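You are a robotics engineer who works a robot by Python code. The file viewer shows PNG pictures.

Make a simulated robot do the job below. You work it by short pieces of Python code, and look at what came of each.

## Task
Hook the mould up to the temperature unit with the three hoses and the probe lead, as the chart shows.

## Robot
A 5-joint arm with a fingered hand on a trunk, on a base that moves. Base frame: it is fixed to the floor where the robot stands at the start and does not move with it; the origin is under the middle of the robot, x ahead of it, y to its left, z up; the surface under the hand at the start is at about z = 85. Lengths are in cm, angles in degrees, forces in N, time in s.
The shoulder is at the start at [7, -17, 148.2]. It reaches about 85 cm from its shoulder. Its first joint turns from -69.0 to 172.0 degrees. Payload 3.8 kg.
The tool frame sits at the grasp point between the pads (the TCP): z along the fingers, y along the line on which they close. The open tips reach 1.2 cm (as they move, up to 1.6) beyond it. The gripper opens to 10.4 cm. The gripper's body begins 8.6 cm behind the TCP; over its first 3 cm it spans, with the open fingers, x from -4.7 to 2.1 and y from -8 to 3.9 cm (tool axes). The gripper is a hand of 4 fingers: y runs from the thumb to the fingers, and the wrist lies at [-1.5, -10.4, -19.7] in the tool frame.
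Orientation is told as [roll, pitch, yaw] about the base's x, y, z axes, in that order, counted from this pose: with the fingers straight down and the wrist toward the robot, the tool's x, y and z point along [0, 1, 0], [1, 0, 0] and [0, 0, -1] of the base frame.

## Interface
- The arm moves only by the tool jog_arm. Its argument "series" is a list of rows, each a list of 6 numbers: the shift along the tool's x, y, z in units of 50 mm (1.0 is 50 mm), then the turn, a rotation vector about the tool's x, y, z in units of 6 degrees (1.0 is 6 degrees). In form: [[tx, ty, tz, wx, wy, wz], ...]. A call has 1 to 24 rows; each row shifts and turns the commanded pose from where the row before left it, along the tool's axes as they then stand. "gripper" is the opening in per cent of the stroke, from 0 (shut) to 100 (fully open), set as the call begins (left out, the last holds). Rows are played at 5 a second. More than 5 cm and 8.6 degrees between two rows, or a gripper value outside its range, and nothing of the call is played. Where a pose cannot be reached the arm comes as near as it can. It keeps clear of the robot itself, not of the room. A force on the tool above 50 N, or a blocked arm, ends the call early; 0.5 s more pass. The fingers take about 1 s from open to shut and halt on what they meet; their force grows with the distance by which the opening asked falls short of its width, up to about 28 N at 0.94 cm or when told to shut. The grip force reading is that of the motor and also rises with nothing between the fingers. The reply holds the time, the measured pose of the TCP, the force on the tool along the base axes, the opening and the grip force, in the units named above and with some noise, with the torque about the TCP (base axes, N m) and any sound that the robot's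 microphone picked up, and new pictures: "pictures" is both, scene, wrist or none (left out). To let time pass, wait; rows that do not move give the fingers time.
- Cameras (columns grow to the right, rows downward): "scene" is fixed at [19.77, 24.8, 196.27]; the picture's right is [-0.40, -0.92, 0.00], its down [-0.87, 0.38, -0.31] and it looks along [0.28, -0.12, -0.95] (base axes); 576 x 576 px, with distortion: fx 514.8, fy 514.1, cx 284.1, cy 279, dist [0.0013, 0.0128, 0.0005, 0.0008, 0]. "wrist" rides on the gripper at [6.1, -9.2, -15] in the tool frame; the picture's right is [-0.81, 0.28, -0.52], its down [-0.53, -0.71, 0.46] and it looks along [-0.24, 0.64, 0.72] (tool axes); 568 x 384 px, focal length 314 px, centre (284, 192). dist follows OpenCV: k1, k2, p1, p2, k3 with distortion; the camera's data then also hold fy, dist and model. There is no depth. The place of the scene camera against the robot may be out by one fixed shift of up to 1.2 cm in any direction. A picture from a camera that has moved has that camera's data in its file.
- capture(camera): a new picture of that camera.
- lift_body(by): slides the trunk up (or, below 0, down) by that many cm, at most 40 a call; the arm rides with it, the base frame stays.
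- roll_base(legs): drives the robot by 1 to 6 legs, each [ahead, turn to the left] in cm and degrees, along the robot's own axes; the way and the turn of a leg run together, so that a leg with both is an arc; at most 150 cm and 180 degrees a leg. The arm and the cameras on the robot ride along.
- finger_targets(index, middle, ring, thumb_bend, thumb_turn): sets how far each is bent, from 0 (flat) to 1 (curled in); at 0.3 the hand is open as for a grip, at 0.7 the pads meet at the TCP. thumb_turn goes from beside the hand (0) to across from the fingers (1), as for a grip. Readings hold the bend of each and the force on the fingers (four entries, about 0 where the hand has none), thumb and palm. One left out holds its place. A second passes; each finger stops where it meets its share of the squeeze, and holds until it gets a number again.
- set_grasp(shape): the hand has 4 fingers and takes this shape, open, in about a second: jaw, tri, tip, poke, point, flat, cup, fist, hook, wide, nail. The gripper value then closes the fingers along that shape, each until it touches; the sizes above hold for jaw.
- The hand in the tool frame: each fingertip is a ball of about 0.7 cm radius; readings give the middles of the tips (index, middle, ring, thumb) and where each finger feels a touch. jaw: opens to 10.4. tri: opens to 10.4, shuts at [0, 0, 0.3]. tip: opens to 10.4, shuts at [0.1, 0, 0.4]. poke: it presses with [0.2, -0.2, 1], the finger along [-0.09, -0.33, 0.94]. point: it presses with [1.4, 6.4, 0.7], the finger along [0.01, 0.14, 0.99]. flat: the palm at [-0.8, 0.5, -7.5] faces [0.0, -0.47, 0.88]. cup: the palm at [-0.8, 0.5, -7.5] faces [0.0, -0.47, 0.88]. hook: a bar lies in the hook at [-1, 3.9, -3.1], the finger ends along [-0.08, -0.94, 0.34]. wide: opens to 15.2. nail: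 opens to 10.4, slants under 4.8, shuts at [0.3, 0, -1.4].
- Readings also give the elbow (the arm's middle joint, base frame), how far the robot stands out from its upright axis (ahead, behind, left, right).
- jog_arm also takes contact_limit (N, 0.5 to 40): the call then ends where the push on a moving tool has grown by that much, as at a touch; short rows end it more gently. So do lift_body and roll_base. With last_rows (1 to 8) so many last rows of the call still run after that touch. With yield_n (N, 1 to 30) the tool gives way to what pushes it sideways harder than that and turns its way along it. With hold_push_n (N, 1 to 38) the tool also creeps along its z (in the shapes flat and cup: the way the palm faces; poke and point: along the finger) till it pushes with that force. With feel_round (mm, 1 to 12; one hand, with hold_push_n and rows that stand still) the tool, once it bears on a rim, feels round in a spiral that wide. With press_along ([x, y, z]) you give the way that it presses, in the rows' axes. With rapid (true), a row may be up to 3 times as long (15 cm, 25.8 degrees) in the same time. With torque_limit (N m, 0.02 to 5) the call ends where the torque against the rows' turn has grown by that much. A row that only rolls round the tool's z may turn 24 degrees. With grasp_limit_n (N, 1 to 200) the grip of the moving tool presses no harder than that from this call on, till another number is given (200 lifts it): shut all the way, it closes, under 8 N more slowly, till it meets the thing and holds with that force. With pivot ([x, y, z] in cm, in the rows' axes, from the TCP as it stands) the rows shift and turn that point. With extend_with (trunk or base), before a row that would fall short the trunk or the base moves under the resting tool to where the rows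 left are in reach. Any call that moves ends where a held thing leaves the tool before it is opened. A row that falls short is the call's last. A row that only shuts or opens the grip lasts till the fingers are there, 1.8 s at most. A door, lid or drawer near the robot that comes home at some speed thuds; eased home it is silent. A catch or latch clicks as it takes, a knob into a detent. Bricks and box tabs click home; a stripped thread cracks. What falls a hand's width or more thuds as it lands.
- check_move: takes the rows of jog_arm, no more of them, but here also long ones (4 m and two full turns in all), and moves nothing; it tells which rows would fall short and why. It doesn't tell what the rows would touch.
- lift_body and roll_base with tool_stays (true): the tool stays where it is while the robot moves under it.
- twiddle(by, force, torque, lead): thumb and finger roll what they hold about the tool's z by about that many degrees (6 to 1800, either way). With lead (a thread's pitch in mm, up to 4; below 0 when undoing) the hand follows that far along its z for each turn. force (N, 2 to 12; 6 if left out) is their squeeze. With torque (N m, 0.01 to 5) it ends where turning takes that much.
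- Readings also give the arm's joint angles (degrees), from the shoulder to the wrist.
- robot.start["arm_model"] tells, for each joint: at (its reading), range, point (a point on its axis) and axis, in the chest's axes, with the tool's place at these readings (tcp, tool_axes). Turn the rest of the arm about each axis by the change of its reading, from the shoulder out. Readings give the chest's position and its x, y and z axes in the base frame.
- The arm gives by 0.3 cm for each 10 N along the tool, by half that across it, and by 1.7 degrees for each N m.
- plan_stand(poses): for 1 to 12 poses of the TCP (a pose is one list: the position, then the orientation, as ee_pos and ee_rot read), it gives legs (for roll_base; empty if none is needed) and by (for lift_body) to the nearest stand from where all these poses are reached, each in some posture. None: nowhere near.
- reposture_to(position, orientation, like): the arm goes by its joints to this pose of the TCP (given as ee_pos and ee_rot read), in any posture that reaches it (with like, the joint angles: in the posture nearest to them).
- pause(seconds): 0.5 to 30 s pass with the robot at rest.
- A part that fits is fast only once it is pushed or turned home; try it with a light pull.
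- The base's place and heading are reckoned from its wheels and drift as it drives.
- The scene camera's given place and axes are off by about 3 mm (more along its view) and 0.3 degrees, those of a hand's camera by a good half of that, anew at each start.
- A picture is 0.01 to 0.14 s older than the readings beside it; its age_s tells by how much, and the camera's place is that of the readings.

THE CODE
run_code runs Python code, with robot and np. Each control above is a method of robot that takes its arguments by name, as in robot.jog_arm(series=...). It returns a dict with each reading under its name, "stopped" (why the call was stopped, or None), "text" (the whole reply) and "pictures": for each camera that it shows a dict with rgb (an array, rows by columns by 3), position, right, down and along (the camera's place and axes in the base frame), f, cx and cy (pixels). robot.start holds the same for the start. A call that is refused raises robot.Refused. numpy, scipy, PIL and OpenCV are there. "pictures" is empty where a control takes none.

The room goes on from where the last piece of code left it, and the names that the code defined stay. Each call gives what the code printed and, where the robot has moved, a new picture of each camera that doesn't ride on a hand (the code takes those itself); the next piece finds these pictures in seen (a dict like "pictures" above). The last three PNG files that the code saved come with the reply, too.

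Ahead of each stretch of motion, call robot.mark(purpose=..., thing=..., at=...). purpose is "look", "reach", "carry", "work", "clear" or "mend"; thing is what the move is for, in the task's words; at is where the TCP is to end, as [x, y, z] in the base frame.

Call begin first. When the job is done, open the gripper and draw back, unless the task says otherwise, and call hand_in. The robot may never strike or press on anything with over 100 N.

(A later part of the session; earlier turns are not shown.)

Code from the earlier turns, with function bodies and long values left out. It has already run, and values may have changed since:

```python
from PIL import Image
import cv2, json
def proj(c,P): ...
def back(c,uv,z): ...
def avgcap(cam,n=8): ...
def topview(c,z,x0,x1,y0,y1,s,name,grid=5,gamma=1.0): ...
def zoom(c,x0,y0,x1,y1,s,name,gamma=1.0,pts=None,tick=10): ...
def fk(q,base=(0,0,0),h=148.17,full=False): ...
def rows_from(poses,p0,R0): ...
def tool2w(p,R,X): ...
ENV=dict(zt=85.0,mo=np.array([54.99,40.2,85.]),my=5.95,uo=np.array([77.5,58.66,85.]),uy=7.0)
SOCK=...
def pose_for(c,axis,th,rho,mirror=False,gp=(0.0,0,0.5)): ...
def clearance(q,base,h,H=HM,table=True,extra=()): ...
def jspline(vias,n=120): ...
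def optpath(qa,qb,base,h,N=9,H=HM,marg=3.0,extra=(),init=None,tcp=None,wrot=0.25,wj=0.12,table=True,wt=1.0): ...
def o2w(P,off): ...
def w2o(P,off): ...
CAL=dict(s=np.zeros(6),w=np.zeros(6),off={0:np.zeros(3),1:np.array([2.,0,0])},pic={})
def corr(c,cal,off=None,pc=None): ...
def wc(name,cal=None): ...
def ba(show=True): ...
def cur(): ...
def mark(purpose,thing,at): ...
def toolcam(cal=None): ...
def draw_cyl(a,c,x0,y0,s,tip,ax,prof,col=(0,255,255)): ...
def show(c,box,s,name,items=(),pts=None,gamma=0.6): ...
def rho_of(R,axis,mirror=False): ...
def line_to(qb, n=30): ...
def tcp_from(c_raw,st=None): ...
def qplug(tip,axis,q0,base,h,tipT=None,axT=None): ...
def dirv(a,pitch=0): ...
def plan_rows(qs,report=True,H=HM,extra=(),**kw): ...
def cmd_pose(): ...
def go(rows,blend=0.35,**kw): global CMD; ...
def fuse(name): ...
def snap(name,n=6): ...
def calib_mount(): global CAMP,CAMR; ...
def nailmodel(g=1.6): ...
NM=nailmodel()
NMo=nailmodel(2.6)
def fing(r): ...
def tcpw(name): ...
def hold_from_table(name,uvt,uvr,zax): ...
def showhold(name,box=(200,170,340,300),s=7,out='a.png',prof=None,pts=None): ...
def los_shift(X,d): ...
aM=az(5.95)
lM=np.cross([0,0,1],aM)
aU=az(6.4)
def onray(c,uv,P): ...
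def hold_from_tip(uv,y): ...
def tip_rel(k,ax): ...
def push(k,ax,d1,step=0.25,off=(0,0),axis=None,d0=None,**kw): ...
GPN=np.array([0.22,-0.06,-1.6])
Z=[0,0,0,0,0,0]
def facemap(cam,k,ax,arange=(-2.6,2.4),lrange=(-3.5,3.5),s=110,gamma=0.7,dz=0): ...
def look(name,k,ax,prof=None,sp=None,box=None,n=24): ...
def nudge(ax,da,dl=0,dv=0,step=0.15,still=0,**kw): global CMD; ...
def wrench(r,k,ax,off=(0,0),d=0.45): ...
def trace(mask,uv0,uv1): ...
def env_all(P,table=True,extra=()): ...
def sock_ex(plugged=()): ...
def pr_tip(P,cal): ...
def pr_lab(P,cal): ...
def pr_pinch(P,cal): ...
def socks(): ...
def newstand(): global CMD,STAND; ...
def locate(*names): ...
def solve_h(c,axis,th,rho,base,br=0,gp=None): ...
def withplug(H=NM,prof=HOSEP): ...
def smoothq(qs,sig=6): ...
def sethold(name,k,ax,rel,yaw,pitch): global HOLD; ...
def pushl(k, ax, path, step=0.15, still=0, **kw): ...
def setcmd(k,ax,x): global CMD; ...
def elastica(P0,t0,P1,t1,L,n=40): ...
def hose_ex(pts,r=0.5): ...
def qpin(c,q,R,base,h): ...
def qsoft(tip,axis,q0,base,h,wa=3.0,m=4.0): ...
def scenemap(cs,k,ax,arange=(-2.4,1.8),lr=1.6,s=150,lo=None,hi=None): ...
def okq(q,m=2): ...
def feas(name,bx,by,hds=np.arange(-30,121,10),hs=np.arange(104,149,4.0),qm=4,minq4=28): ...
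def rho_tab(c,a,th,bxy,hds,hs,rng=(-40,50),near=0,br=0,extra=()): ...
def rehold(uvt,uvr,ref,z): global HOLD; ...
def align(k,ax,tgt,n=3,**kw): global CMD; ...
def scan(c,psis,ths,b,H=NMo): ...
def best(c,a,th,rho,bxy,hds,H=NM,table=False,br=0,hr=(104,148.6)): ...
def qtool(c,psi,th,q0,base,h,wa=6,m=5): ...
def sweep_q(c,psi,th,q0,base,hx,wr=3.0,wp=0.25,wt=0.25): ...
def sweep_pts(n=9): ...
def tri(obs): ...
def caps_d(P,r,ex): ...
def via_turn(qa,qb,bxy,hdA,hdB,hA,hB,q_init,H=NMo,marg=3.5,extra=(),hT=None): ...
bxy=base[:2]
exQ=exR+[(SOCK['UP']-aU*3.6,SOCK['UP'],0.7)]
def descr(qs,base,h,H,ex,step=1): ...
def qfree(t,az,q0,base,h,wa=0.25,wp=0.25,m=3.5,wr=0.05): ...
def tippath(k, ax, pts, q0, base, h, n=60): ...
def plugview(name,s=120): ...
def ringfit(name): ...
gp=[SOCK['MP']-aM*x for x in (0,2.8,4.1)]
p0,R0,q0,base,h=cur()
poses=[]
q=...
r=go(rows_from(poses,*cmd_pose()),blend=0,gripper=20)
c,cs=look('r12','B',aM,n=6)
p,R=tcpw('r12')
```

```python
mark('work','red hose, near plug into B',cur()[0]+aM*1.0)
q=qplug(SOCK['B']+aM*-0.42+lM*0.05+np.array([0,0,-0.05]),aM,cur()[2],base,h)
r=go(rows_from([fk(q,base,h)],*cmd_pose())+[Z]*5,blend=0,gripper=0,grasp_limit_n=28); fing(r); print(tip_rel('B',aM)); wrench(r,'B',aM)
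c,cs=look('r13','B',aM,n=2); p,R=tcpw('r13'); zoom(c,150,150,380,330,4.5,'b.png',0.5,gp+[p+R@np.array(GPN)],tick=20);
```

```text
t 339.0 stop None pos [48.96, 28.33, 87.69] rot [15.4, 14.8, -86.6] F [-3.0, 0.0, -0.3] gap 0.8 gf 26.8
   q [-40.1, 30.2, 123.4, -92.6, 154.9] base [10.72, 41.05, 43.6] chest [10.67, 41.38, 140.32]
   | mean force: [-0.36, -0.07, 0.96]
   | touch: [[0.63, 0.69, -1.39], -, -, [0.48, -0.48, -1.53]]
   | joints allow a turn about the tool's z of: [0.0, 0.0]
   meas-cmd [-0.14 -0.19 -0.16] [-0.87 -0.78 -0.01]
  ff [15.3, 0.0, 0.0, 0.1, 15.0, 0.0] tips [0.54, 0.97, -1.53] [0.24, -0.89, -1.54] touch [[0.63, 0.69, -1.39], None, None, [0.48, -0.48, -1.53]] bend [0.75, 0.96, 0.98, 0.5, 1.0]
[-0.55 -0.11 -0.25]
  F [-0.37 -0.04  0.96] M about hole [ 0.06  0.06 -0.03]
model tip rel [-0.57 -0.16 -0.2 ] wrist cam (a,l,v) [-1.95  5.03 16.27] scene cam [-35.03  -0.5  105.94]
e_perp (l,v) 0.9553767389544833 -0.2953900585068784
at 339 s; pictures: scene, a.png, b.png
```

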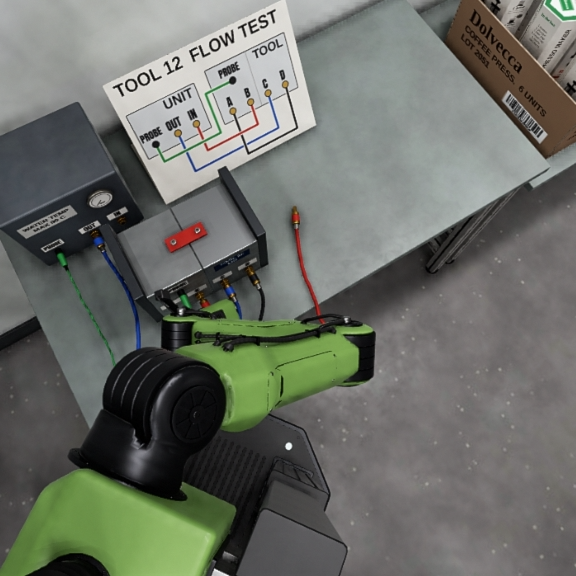

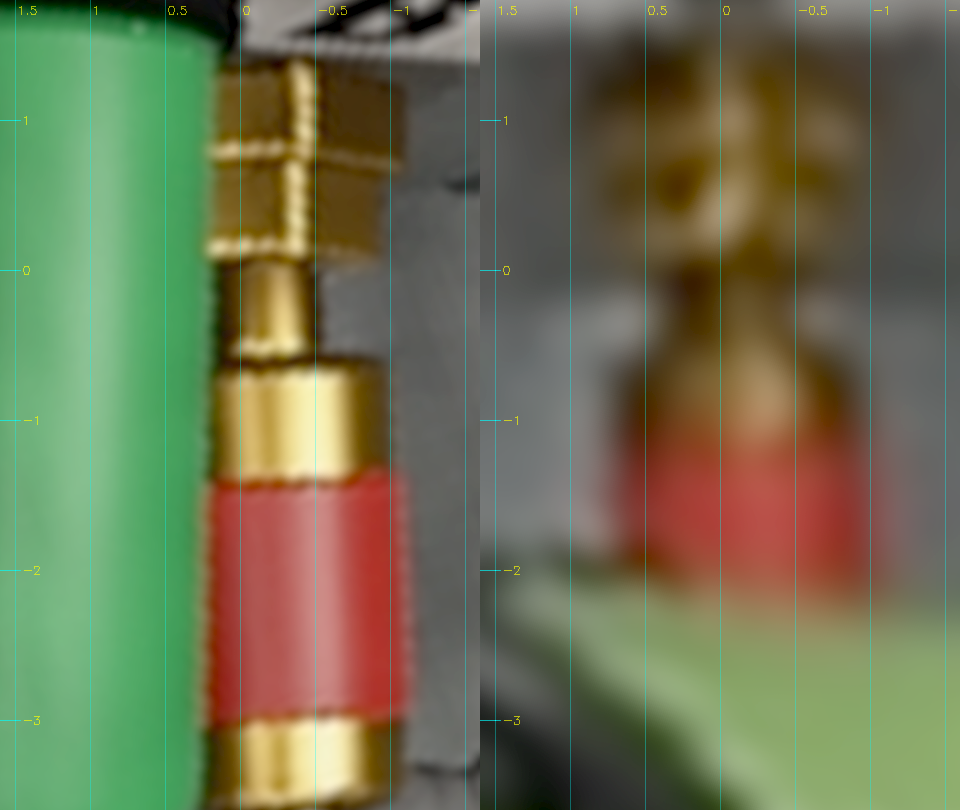

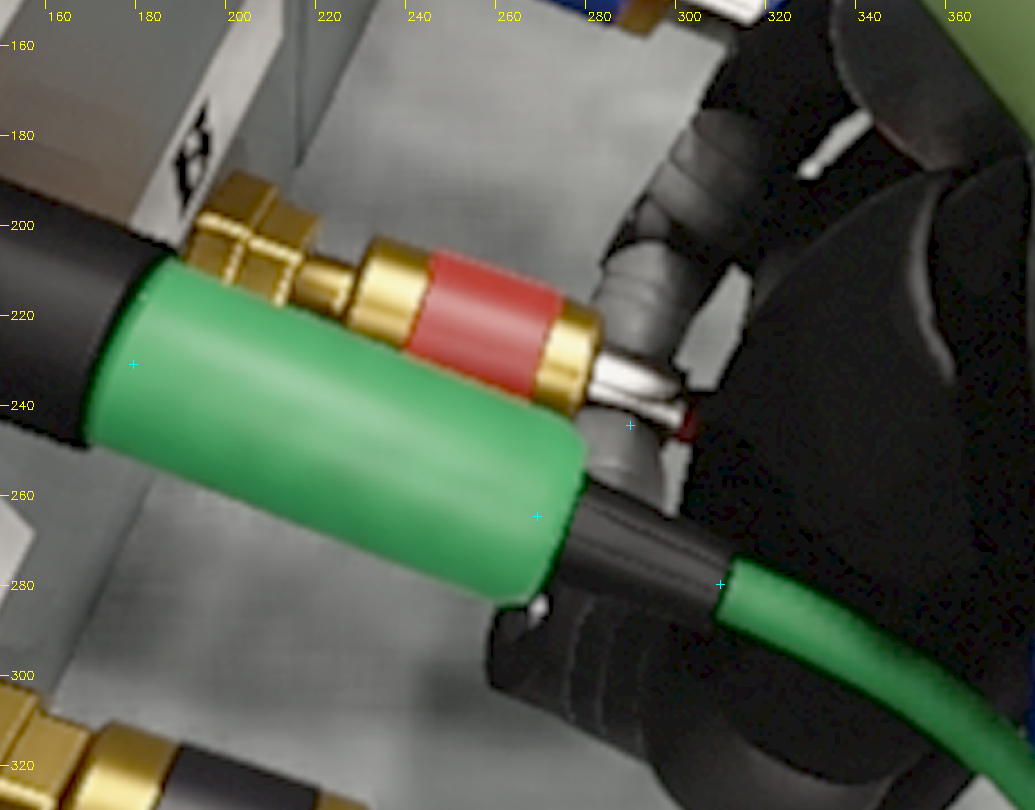

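```python
setcmd('B',aM,(-0.42,0.05,-0.05))
r=pushl('B',aM,[(-0.42,0.05,-0.05),(-0.25,0.2,0.0),(0.85,0.5,-0.05)],step=0.15,still=2)
c,cs=look('r14','B',aM,n=2); p,R=tcpw('r14'); zoom(c,150,150,380,330,4.5,'b.png',0.5,gp+[p+R@np.array(GPN)],tick=20);
```

```text
t 341.6 stop None pos [49.27, 28.26, 87.88] rot [15.6, 13.8, -87.1] F [-30.8, -1.5, 0.2] gap 0.45 gf 28.4
   q [-38.6, 30.2, 122.5, -94.1, 154.5] base [10.72, 41.05, 43.6] chest [10.03, 41.37, 140.42]
   | mean force: [-30.72, -1.07, 0.32]
   | touch: [[0.51, 0.8, -1.38], -, -, [0.29, -0.39, -1.68]]
   | joints allow a turn about the tool's z of: [0.0, 0.0]
   meas-cmd [-1.05 -0.8   0.04] [-1.03 -0.49  0.45]
  ff [38.6, 0.1, 0.1, 0.0, 23.1, 0.0] tips [0.4, 1.03, -1.35] [-0.06, -0.8, -1.54] touch [[0.51, 0.8, -1.38], None, None, [0.29, -0.39, -1.68]] bend [0.75, 1.0, 1.0, 0.5, 1.0]
  tip rel [-0.26 -0.21 -0.04]
  F [-30.68   1.87   0.32] M about hole [ 0.03  0.17 -0.32]
model tip rel [-0.24 -0.17 -0.08] wrist cam (a,l,v) [-1.58  5.32 16.3 ] scene cam [-35.03  -0.5  105.94]
e_perp (l,v) 0.9507123335777609 -0.3100742794607905
at 342 s; pictures: scene, a.png, b.png
```

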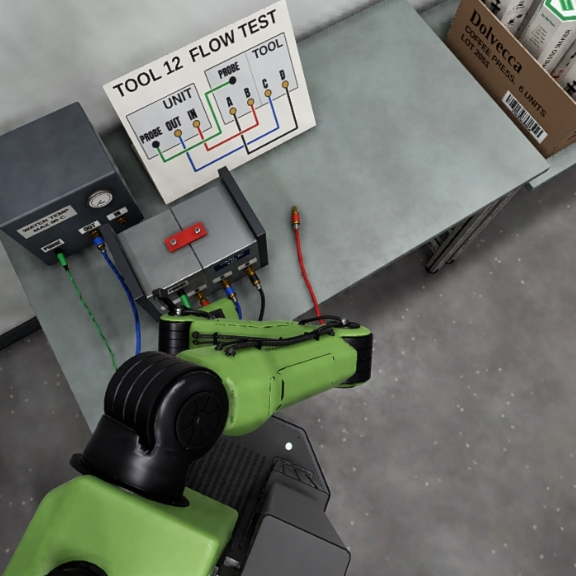

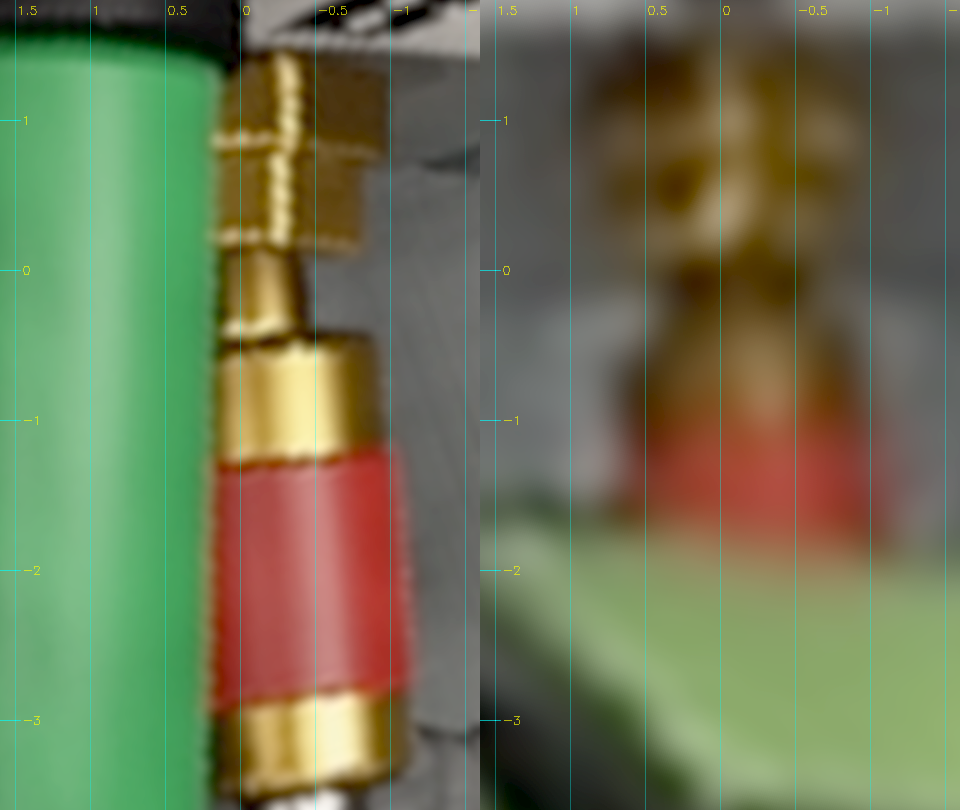

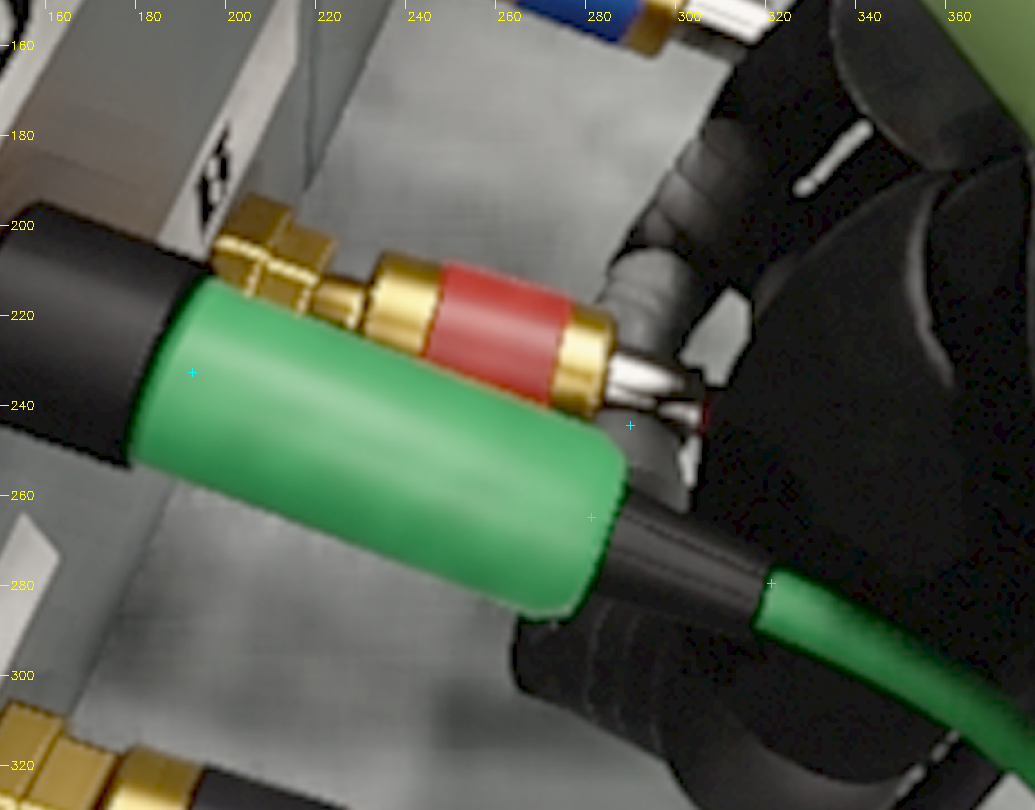

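```python
setcmd('B',aM,(0.85,0.5,-0.05))
r=pushl('B',aM,[(0.85,0.5,-0.05),(0.7,0.7,0.02),(0.75,0.92,0.08)],step=0.12,still=2)
c,cs=look('r15','B',aM,n=2); p,R=tcpw('r15'); zoom(c,150,150,380,330,4.5,'b.png',0.5,gp+[p+R@np.array(GPN)],tick=20);
```

```text
t 343.4 stop None pos [49.63, 28.89, 87.77] rot [15.6, 14.6, -86.7] F [-12.2, -7.9, -0.4] gap 0.41 gf 27.5
   q [-38.0, 29.6, 122.8, -94.2, 153.9] base [10.73, 41.06, 43.6] chest [10.43, 41.26, 140.32]
   | mean force: [-15.85, -7.48, -0.14]
   | touch: [[0.48, 0.79, -1.45], -, -, [0.31, -0.21, -1.68]]
   | joints allow a turn about the tool's z of: [0.0, 0.0]
   | heard: snap
   meas-cmd [-0.55 -0.58 -0.2 ] [-0.06 -0.59  0.33]
  ff [31.8, 0.0, 0.1, 0.0, 21.3, 0.0] tips [0.4, 1.03, -1.35] [0.17, -0.63, -1.71] touch [[0.48, 0.79, -1.45], None, None, [0.31, -0.21, -1.68]] bend [0.75, 1.0, 1.0, 0.5, 1.0]
  tip rel [ 0.16  0.38 -0.16]
  F [-16.49  -5.93  -0.14] M about hole [0.14 0.11 0.17]
model tip rel [ 0.12  0.42 -0.12] wrist cam (a,l,v) [-1.24  5.66 16.34] scene cam [-35.03  -0.5  105.94]
e_perp (l,v) 0.9449032589702014 -0.3273497077858668
at 343 s; pictures: scene, a.png, b.png
```

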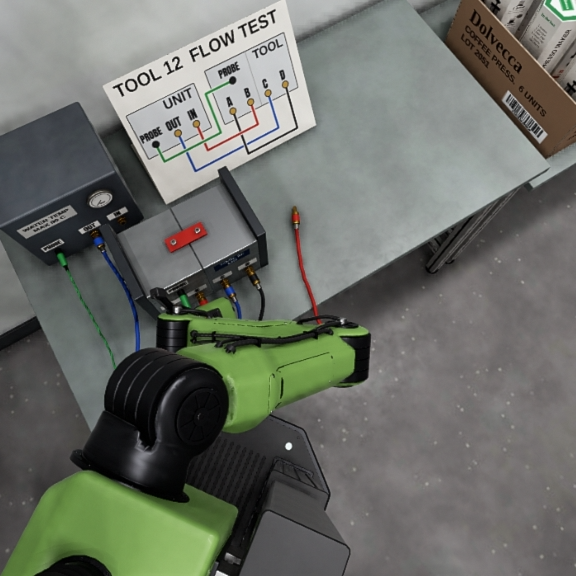

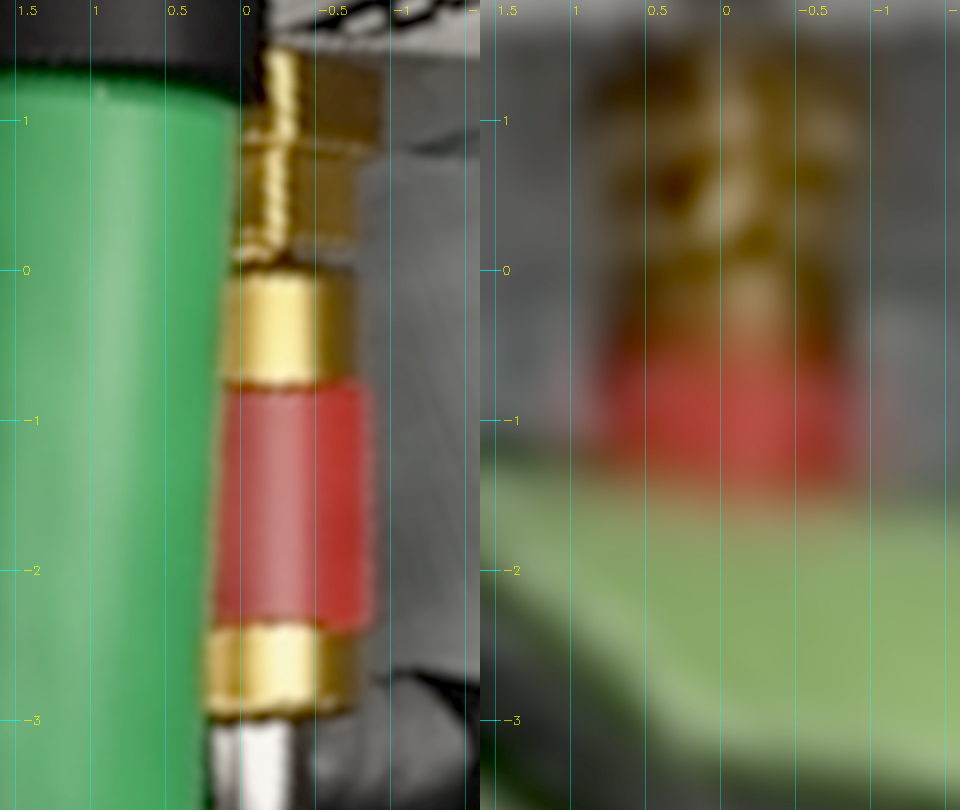

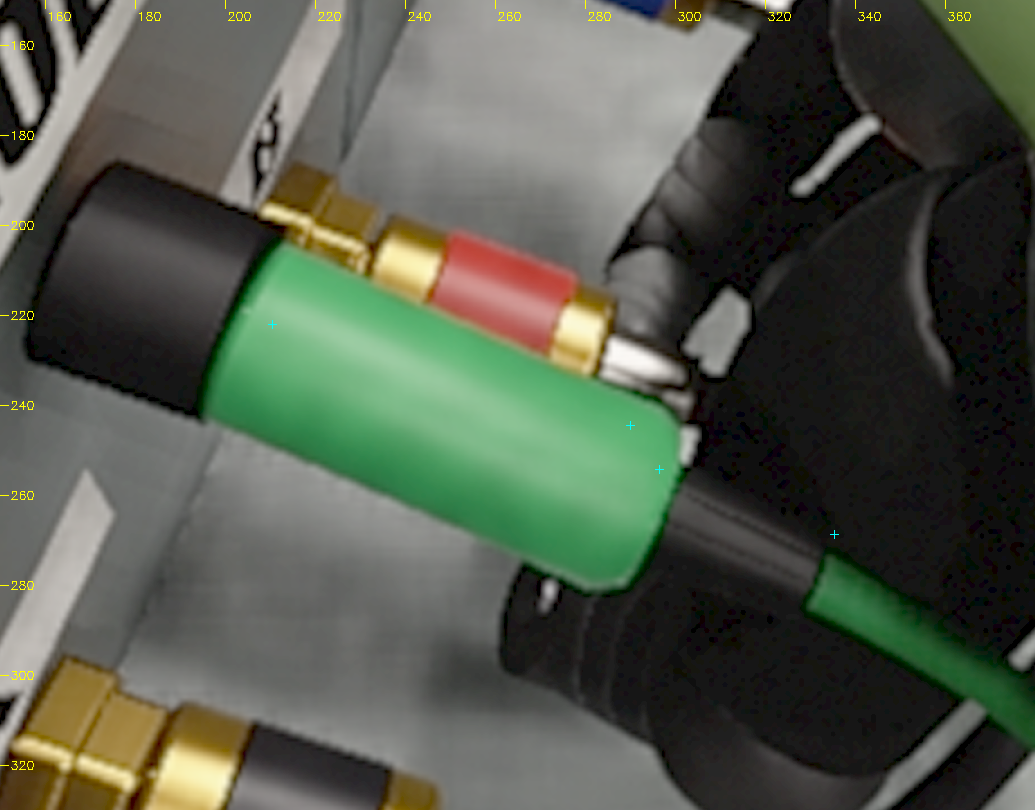

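```python
setcmd('B',aM,(0.75,0.92,0.08))
r=pushl('B',aM,[(0.75,0.92,0.08),(0.1,0.3,0.0),(-0.2,0.1,0.0)],step=0.25,still=3)
c,cs=look('r16','B',aM,n=16); p,R=tcpw('r16'); zoom(c,120,100,480,384,3,'b.png',0.5,gp,tick=20);
```

```text
t 345.3 stop None pos [49.49, 28.7, 87.75] rot [15.4, 14.5, -86.3] F [1.2, 2.8, 0.4] gap 0.35 gf 28.1
   q [-39.2, 30.1, 123.1, -93.2, 154.1] base [10.73, 41.06, 43.6] chest [10.79, 41.45, 140.39]
   | mean force: [2.03, 2.49, -0.05]
   | touch: [[0.5, 0.69, -1.41], -, -, [0.48, -0.18, -1.74]]
   | joints allow a turn about the tool's z of: [0.0, 0.0]
   meas-cmd [ 0.18  0.12 -0.14] [-0.57 -0.87 -0.22]
  ff [24.2, 0.0, 0.0, 0.0, 22.5, 0.0] tips [0.43, 0.88, -1.41] [0.29, -0.64, -1.75] touch [[0.5, 0.69, -1.41], None, None, [0.48, -0.18, -1.74]] bend [0.75, 1.0, 1.0, 0.5, 1.0]
  tip rel [ 0.02  0.24 -0.19]
  F [ 2.26  2.28 -0.05] M about hole [ 0.02  0.03 -0.13]
model tip rel [-0.03  0.2  -0.22] wrist cam (a,l,v) [-1.4   5.45 16.24] scene cam [-35.03  -0.5  105.94]
e_perp (l,v) 0.948077362105538 -0.3180398016962734
at 345 s; pictures: scene, a.png, b.png
```

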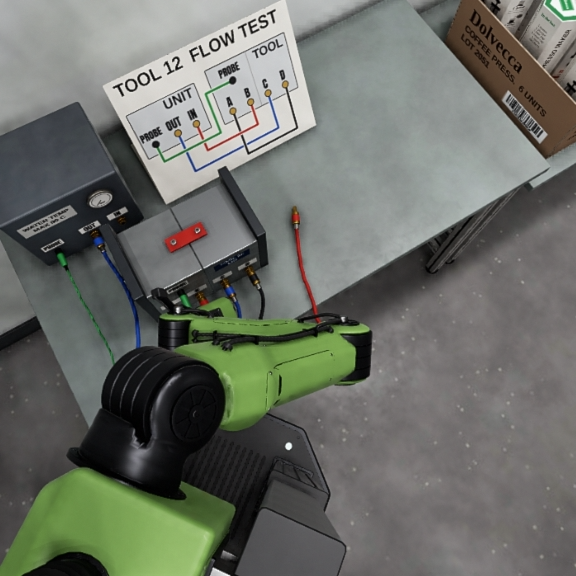

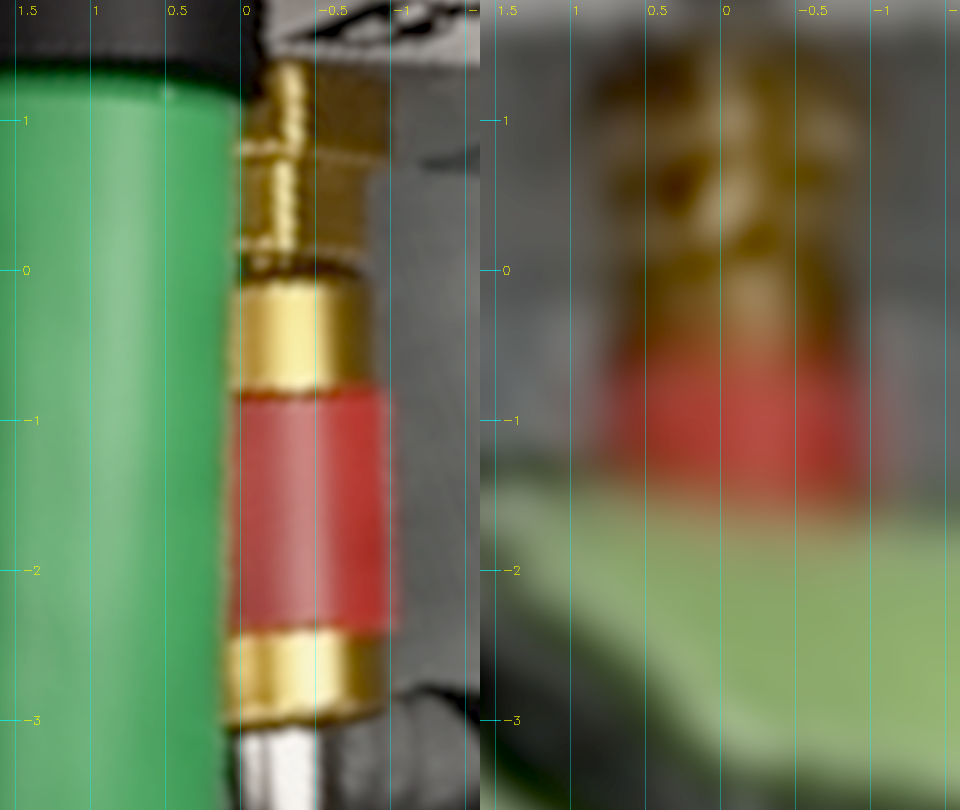

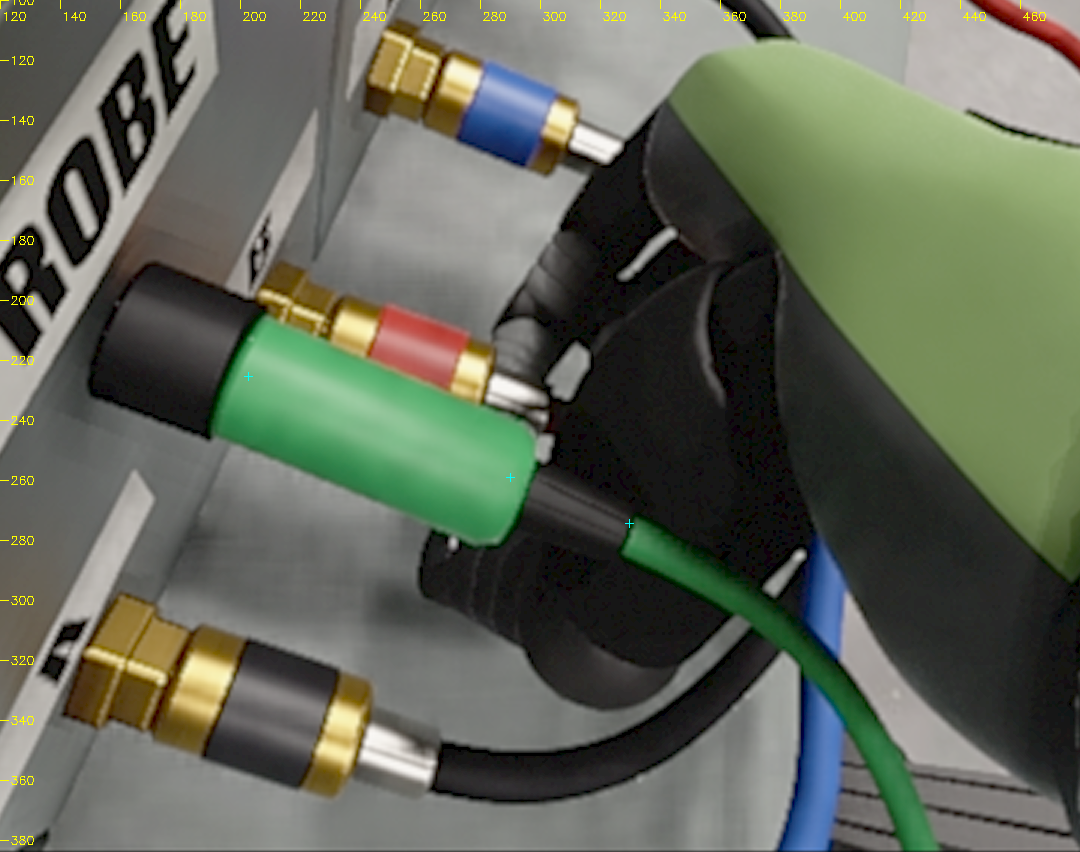

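```python
def sockview(c,k,ax,s=110,ar=(1.6,-4.6)):
    o=c['position']-SOCK[k]; e=np.cross(o,ax); e/=np.linalg.norm(e); A=np.arange(ar[0],ar[1],-1/s); L=np.arange(1.3,-1.3,-1/s); AA,LL=np.meshgrid(A,L,indexing='ij')
    uv=proj(c,(SOCK[k]+AA[...,None]*ax+LL[...,None]*e).reshape(-1,3)).reshape(AA.shape+(2,)).astype(np.float32)
    im=cv2.remap(c['rgb'],uv[...,0],uv[...,1],cv2.INTER_CUBIC); im=(255*(im/255.)**0.6).astype(np.uint8)
    for x in np.arange(-4,1.6,0.5): im[int((ar[0]-x)*s),::6]=(0,255,255)
    cv2.putText(im,k,(4,16),0,0.6,(255,255,0),2); return im
c=snap('r16',12)
Image.fromarray(np.hstack([sockview(c,k,aM) for k in ('A','B','C','MP')])).save('a.png')
```

```text
at 345 s; pictures: a.png
```

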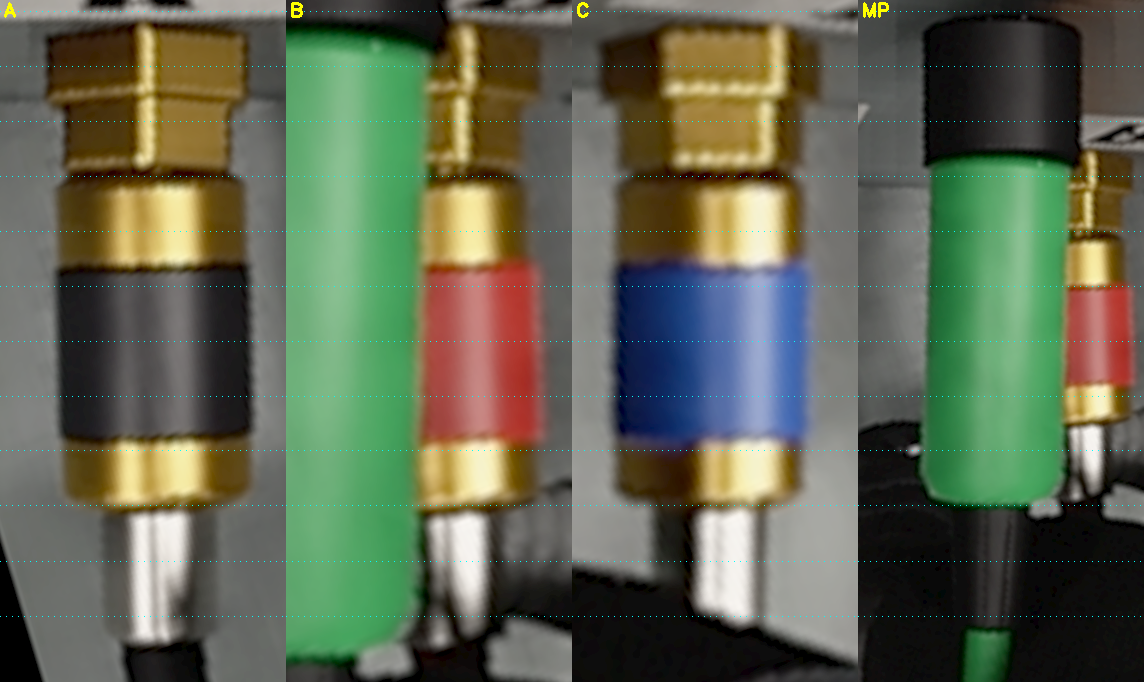

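```python
cs=corr(avgcap('scene',32),CAL['s'])
zoom(cs,265,195,335,265,14,'a.png',0.8)
topview(cs,85.9,35,95,-25,45,14,'b.png',gamma=0.8)
```

```text
at 345 s; pictures: a.png, b.png
```

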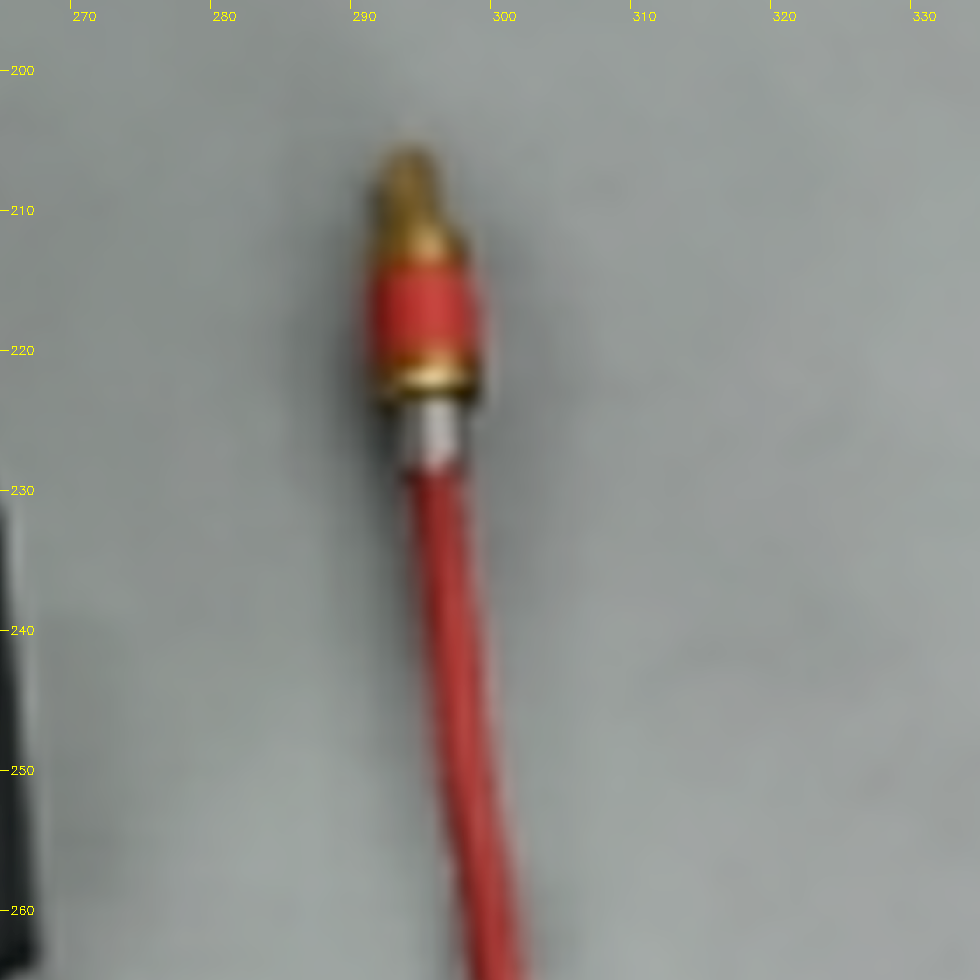

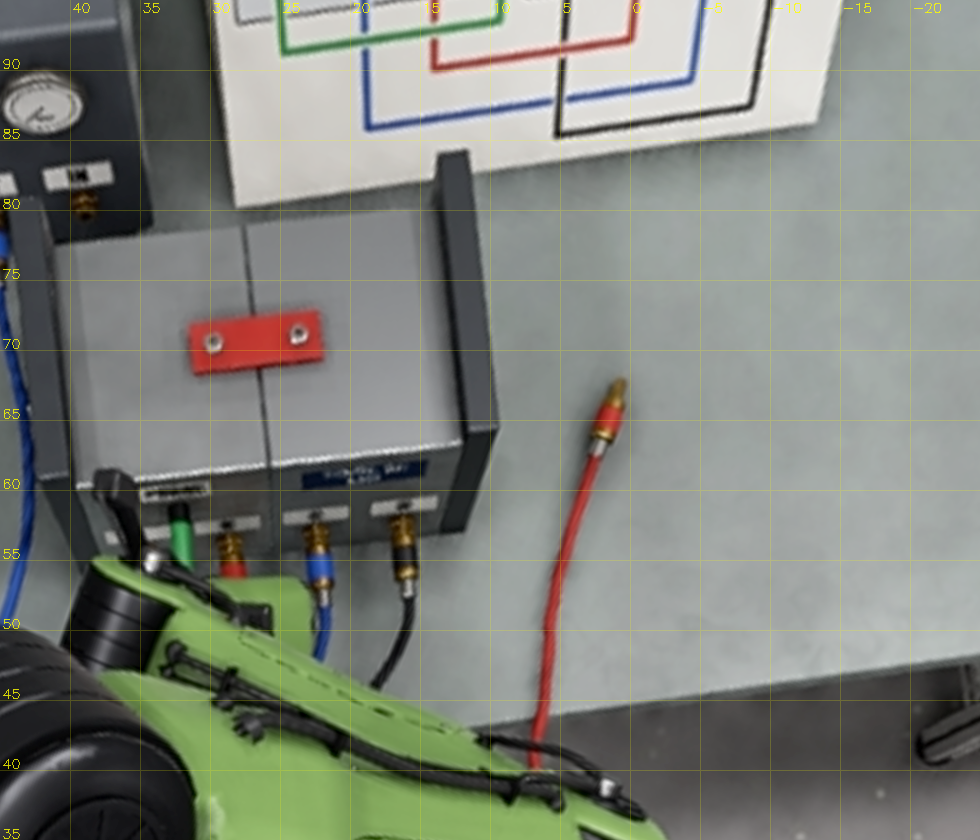

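```python
pk=back(cs,[(293.9,205.6),(296.0,228.7)],85.88); R2t=pk[0]; a2=pk[0]-pk[1]; print(pk,np.linalg.norm(a2),np.degrees(np.arctan2(a2[1],a2[0]))); a2/=np.linalg.norm(a2)
NM2=NM.copy(); NMo2=NMo.copy()
NM2[35]=[0.35,-2.5,-6.8,2.05]; NMo2[35]=[0.35,-2.6,-6.8,2.05]
print(ENV)
def parts(p,R,H):
    P=tool2w(p,R,H[:,:3]); D=env_all(P)-H[:,3]; return D.min(1),D.argmin(1)
print('cols: Lplate Rplate block unit gauge chart table')
for th in (3,0,-4,-8,-12):
    for rho in (-55,-65,-75,-82,-88):
        # range of pinch places along the axis that keeps clear
        As=np.arange(-4.5,0.5,0.05); ok=[]; cl=[]
        for a_ in As:
            p,R=pose_for(SOCK['IN']+aU*a_,aU,th,rho,False,GPN); cl.append(parts(p,R,NM2)[0])
        cl=np.array(cl); g=cl.min(1)>0
        if g.any():
            i=np.where(g)[0]; print(th,rho,'range %.2f..%.2f (%.2f)'%(As[i[0]],As[i[-1]],As[i[-1]]-As[i[0]]),'front lim',cl[i[-1]].round(1))
        else: print(th,rho,'none',cl[np.argmax(cl.min(1))].round(1))
```

```text
[[68.03  0.61 85.88]
 [62.42  2.52 85.88]] 5.926619485108688 -18.795861020357012
{'zt': 85.03, 'mo': array([54.29, 39.36, 85.03]), 'my': 5.7, 'uo': array([75.85, 57.59, 85.2 ]), 'uy': 6.4, 'bf': 0.0, 'bb': 15.0}
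cols: Lplate Rplate block unit gauge chart table
3 -55 range -1.70..-0.75 (0.95) front lim [ 3.4 11.5  1.   0.   1.4  6.   3.4]
3 -65 range -1.50..-0.75 (0.75) front lim [3.3 7.9 0.7 0.  2.2 5.5 2.7]
3 -75 range -1.35..-0.75 (0.60) front lim [3.3 4.5 0.6 0.  2.9 5.2 2. ]
3 -82 range -1.05..-0.65 (0.40) front lim [3.2 2.6 0.4 0.  3.1 5.  1.6]
3 -88 range -0.80..-0.55 (0.25) front lim [3.1 1.4 0.3 0.  3.2 4.3 1.2]
0 -55 none [ 2.5 11.4  0.5 -0.2  1.7  6.6  3.4]
0 -65 range -2.20..-1.00 (1.20) front lim [3.3 8.  1.2 0.  2.2 5.5 2.7]
0 -75 range -2.00..-1.00 (1.00) front lim [3.3 4.6 1.  0.  2.9 5.2 2. ]
0 -82 range -1.85..-0.95 (0.90) front lim [3.2 2.7 0.9 0.  3.2 4.6 1.6]
0 -88 range -1.75..-0.85 (0.90) front lim [3.2 1.6 0.9 0.  3.2 3.9 1.2]
-4 -55 none [ 1.1 11.3 -0.4 -0.6  2.3  7.3  3.4]
-4 -65 range -2.80..-1.35 (1.45) front lim [3.  8.2 1.5 0.  2.2 5.5 2.7]
-4 -75 range -2.80..-1.35 (1.45) front lim [3.1 4.9 1.5 0.  3.  4.7 2. ]
-4 -82 range -2.80..-1.30 (1.50) front lim [3.3 3.1 1.5 0.  3.2 4.  1.6]
-4 -88 range -2.80..-1.20 (1.60) front lim [3.3 2.1 1.6 0.  3.3 3.3 1.2]
-8 -55 none [ 0.2 11.4 -0.9 -1.   2.7  7.8  3.4]
-8 -65 range -3.20..-1.75 (1.45) front lim [2.7 8.5 1.5 0.  2.2 5.4 2.7]
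-8 -75 range -3.20..-1.75 (1.45) front lim [2.8 5.3 1.5 0.  3.  4.2 2. ]
-8 -82 range -3.20..-1.70 (1.50) front lim [3.  3.6 1.5 0.  3.3 3.5 1.6]
-8 -88 range -3.20..-1.60 (1.60) front lim [3.1 2.7 1.6 0.  3.4 2.9 1.2]
-12 -55 none [-0.1 11.5 -0.8 -1.5  2.7  7.8  3.4]
-12 -65 range -3.65..-2.10 (1.55) front lim [2.3 8.9 1.6 0.  2.2 5.1 2.6]
-12 -75 range -3.65..-2.10 (1.55) front lim [2.5 5.9 1.6 0.  3.  3.7 2. ]
-12 -82 range -3.65..-2.05 (1.60) front lim [2.6 4.3 1.6 0.  3.3 3.  1.6]
-12 -88 range -3.65..-1.95 (1.70) front lim [2.8 3.4 1.7 0.  3.5 2.4 1.2]
at 345 s; pictures: none, as the robot has not moved
```

```python
def pinrange(th,rho,H=NM2):
    As=np.arange(-6,0.5,0.05); cl=np.array([parts(*pose_for(SOCK['IN']+aU*a_,aU,th,rho,False,GPN),H)[0] for a_ in As]); g=np.where(cl.min(1)>0)[0]
    return (As[g[0]],As[g[-1]],cl[g[-1]][5],cl[g[-1]][1]) if len(g) else (0,0,0,0)
for th in (-4,-8,-12,-18,-25):
    for rho in (-68,-76,-84):
        lo,hi,cch,crp=pinrange(th,rho); out=[]
        for br in (0,1):
          for hd in range(30,111,10):
            b=(bxy[0],bxy[1],hd)
            try: S=solve_h(SOCK['IN']+aU*(lo+hi)/2,aU,th,rho,b,br)
            except Exception as e: S=[]
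            for x,q in S:
                if x<148.6 and okq(q,3) and q[2]>15: out.append('b%d %d:h%.0f q%s a%.1f'%(br,hd,x,q.round(0).astype(int).tolist(),clearance(q,b,x,NM2)[1]))
        print(th,rho,'range %.2f..%.2f chart %.1f rplate %.1f'%(lo,hi,cch,crp)); print('     '+'\n     '.join(out))
```

```text
-4 -68 range -2.80..-1.35 chart 5.4 rplate 7.2
     b1 30:h114 q[-50, 132, 85, 46, -107] a3.9
     b1 40:h125 q[-60, 116, 82, 39, -116] a3.9
-4 -76 range -2.80..-1.35 chart 4.6 rplate 4.6
     b0 70:h135 q[-62, 72, 56, 54, -133] a2.5
     b0 80:h137 q[-61, 61, 43, 62, -136] a2.5
     b0 90:h137 q[-57, 51, 26, 74, -137] a2.5
     b1 30:h108 q[-41, 127, 85, 54, -106] a2.5
     b1 40:h122 q[-54, 111, 81, 45, -118] a2.5
     b1 50:h128 q[-59, 97, 74, 45, -125] a2.5
-4 -84 range -2.80..-1.30 chart 3.8 rplate 2.7
     b0 60:h131 q[-57, 80, 62, 57, -132] a1.3
     b0 70:h134 q[-57, 68, 50, 63, -135] a1.3
     b0 80:h135 q[-55, 58, 35, 73, -137] a1.0
     b1 40:h118 q[-48, 106, 80, 52, -119] a0.9
-8 -68 range -3.20..-1.75 chart 5.0 rplate 7.5
     b1 30:h114 q[-50, 133, 83, 51, -109] a4.5
     b1 40:h124 q[-61, 118, 80, 44, -118] a4.5
-8 -76 range -3.20..-1.75 chart 4.1 rplate 5.0
     b0 60:h132 q[-63, 86, 65, 52, -131] a3.2
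     b0 80:h136 q[-63, 62, 43, 65, -137] a3.2
     b0 90:h136 q[-60, 52, 27, 76, -138] a3.1
     b1 30:h106 q[-40, 129, 83, 59, -107] a2.6
     b1 40:h121 q[-55, 113, 79, 50, -120] a3.2
     b1 50:h128 q[-60, 99, 73, 49, -126] a3.2
-8 -84 range -3.20..-1.65 chart 3.3 rplate 3.3
     b0 60:h130 q[-58, 82, 61, 60, -133] a1.7
     b0 70:h132 q[-58, 70, 50, 67, -137] a1.6
     b0 80:h134 q[-57, 60, 35, 76, -139] a1.3
     b1 40:h117 q[-49, 108, 78, 56, -120] a1.3
-12 -68 range -3.65..-2.10 chart 4.7 rplate 7.9
     b1 30:h113 q[-51, 134, 81, 56, -111] a4.8
     b1 40:h124 q[-62, 119, 77, 48, -119] a4.8
-12 -76 range -3.65..-2.10 chart 3.6 rplate 5.6
     b0 90:h134 q[-63, 54, 28, 79, -140] a3.4
     b1 30:h104 q[-40, 130, 80, 66, -108] a2.7
     b1 40:h120 q[-56, 114, 77, 54, -121] a3.9
     b1 50:h127 q[-61, 101, 71, 54, -128] a3.9
-12 -84 range -3.65..-2.05 chart 2.8 rplate 3.9
     b0 60:h129 q[-59, 84, 60, 64, -135] a2.1
     b0 70:h131 q[-60, 72, 50, 70, -138] a2.1
     b0 80:h133 q[-59, 61, 36, 79, -140] a1.8
     b1 40:h117 q[-50, 110, 76, 60, -122] a1.7
     b1 50:h124 q[-56, 96, 69, 60, -130] a2.0
-18 -68 range -4.10..-2.70 chart 4.4 rplate 8.8
     b1 30:h111 q[-51, 136, 77, 64, -114] a4.3
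-18 -76 range -4.10..-2.60 chart 3.1 rplate 6.7
     b1 40:h119 q[-57, 117, 74, 61, -124] a4.4
-18 -84 range -4.10..-2.60 chart 2.2 rplate 5.1
     b0 70:h130 q[-63, 75, 49, 75, -140] a2.9
     b0 80:h130 q[-62, 64, 36, 83, -143] a2.6
     b0 90:h129 q[-60, 54, 18, 96, -144] a1.6
     b1 40:h115 q[-51, 112, 74, 67, -124] a2.4
     b1 50:h123 q[-58, 99, 67, 66, -132] a2.8
-25 -68 range 0.00..0.00 chart 0.0 rplate 0.0
     b1 40:h116 q[-62, 127, 60, 74, -122] a3.7
-25 -76 range -4.50..-3.35 chart 3.1 rplate 8.0
     b1 40:h118 q[-59, 120, 70, 68, -127] a5.1
-25 -84 range -4.50..-3.20 chart 1.7 rplate 6.7
     b1 40:h113 q[-52, 116, 70, 74, -127] a3.0
     b1 50:h121 q[-60, 102, 64, 73, -135] a3.9
at 345 s; pictures: none, as the robot has not moved
```

```python
def pickscan(c,az,th,rho,hds,H=NMo2):
    out=[]
    for hd in hds:
        b=(bxy[0],bxy[1],hd)
        for br in (0,1):
            try: S=solve_h(np.array(c,float),dirv(az,0),th,rho,b,br)
            except Exception as e: S=[]
            for x,q in S:
                if x<148.6 and q[2]>12:
                    cl=clearance(q,b,x,H,False,exQ); out.append('%s hd%d h%.0f q%s c%.1f/%.1f'%('OK' if okq(q,3) else '--',hd,x,q.round(0).astype(int).tolist(),cl[0],cl[1]))
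    print(c,'az',az,'th',th,'rho',rho); print('    '+'\n    '.join(out))
for c_,az in (((65.4,1.5,85.9),-19),((65,-3,85.9),-19),((64.5,-2.5,85.9),-35),((64,-2,85.9),-50)):
    for th in (-8,-20):
        pickscan(c_,az,th,0,range(10,81,10))
```

```text
(65.4, 1.5, 85.9) az -19 th -8 rho 0
    OK hd20 h139 q[21, 35, 48, -93, 106] c-1.8/-1.8
    -- hd40 h144 q[-138, 134, 29, 44, -75] c-1.8/-1.8
    -- hd50 h140 q[-131, 121, 49, 33, -80] c-1.8/-1.8
    -- hd60 h134 q[-128, 107, 61, 29, -87] c-1.8/-1.8
    -- hd70 h127 q[-127, 91, 67, 29, -94] c-1.8/-1.8
    -- hd80 h119 q[-129, 75, 70, 33, -102] c-1.8/-1.8
(65.4, 1.5, 85.9) az -19 th -20 rho 0
    -- hd20 h105 q[38, 53, 78, -147, 78] c-0.4/-1.6
    OK hd20 h133 q[28, 37, 46, -107, 94] c-0.4/-1.6
    -- hd40 h140 q[-135, 130, 24, 60, -86] c-0.4/-0.8
    -- hd50 h136 q[-130, 118, 42, 51, -90] c-0.4/-0.8
    -- hd60 h130 q[-128, 105, 52, 47, -96] c-0.4/-0.9
    -- hd80 h113 q[-133, 74, 60, 52, -112] c-0.4/-1.8
(65, -3, 85.9) az -19 th -8 rho 0
    OK hd20 h140 q[25, 37, 35, -84, 103] c2.5/1.4
    -- hd40 h141 q[-136, 128, 33, 42, -80] c2.5/1.5
    -- hd50 h136 q[-130, 115, 50, 33, -86] c2.5/1.3
    -- hd60 h130 q[-128, 100, 59, 30, -93] c2.5/1.1
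    -- hd70 h123 q[-128, 85, 64, 32, -101] c2.5/0.7
    -- hd80 h113 q[-131, 68, 64, 39, -110] c2.5/0.2
(65, -3, 85.9) az -19 th -20 rho 0
    -- hd20 h102 q[41, 58, 74, -143, 72] c4.0/-0.4
    OK hd20 h133 q[31, 40, 37, -100, 91] c4.1/0.9
    -- hd40 h137 q[-134, 125, 25, 59, -91] c4.1/2.0
    -- hd50 h132 q[-130, 113, 41, 52, -96] c4.0/1.9
    -- hd60 h126 q[-129, 99, 50, 49, -102] c4.0/1.4
    -- hd70 h118 q[-131, 84, 54, 51, -110] c4.0/0.5
    -- hd80 h103 q[-137, 66, 51, 62, -121] c4.0/-1.6
(64.5, -2.5, 85.9) az -35 th -8 rho 0
    -- hd40 h138 q[-130, 124, 34, 52, -72] c3.7/2.3
    -- hd50 h134 q[-126, 111, 47, 46, -77] c3.7/2.2
    -- hd60 h128 q[-125, 97, 55, 45, -83] c3.7/1.9
    -- hd70 h120 q[-127, 83, 58, 47, -90] c3.7/1.5
    -- hd80 h109 q[-132, 66, 57, 56, -99] c3.7/-0.1
(64.5, -2.5, 85.9) az -35 th -20 rho 0
    -- hd20 h103 q[44, 56, 66, -147, 85] c6.1/1.0
    OK hd20 h132 q[41, 41, 21, -101, 100] c6.1/2.2
    -- hd40 h132 q[-127, 120, 27, 70, -84] c6.1/2.9
    -- hd50 h129 q[-126, 108, 38, 65, -88] c6.1/2.6
    -- hd60 h123 q[-126, 94, 45, 64, -94] c6.1/2.0
    -- hd70 h114 q[-129, 79, 46, 69, -101] c6.1/0.8
(64, -2, 85.9) az -50 th -8 rho 0
    -- hd30 h137 q[-127, 132, 20, 70, -61] c5.3/3.3
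    -- hd40 h135 q[-124, 120, 36, 62, -64] c5.3/3.4
    -- hd50 h131 q[-122, 107, 45, 58, -69] c5.3/3.1
    -- hd70 h118 q[-125, 79, 52, 62, -81] c5.3/1.6
    -- hd80 h103 q[-132, 63, 47, 75, -91] c5.3/-0.6
(64, -2, 85.9) az -50 th -20 rho 0
    -- hd20 h102 q[51, 56, 58, -152, 96] c8.1/1.1
    -- hd40 h129 q[-121, 115, 28, 80, -76] c8.1/3.8
    -- hd50 h125 q[-121, 103, 36, 77, -80] c8.1/3.3
    -- hd70 h108 q[-128, 74, 37, 86, -94] c8.1/-0.2
at 345 s; pictures: none, as the robot has not moved
```

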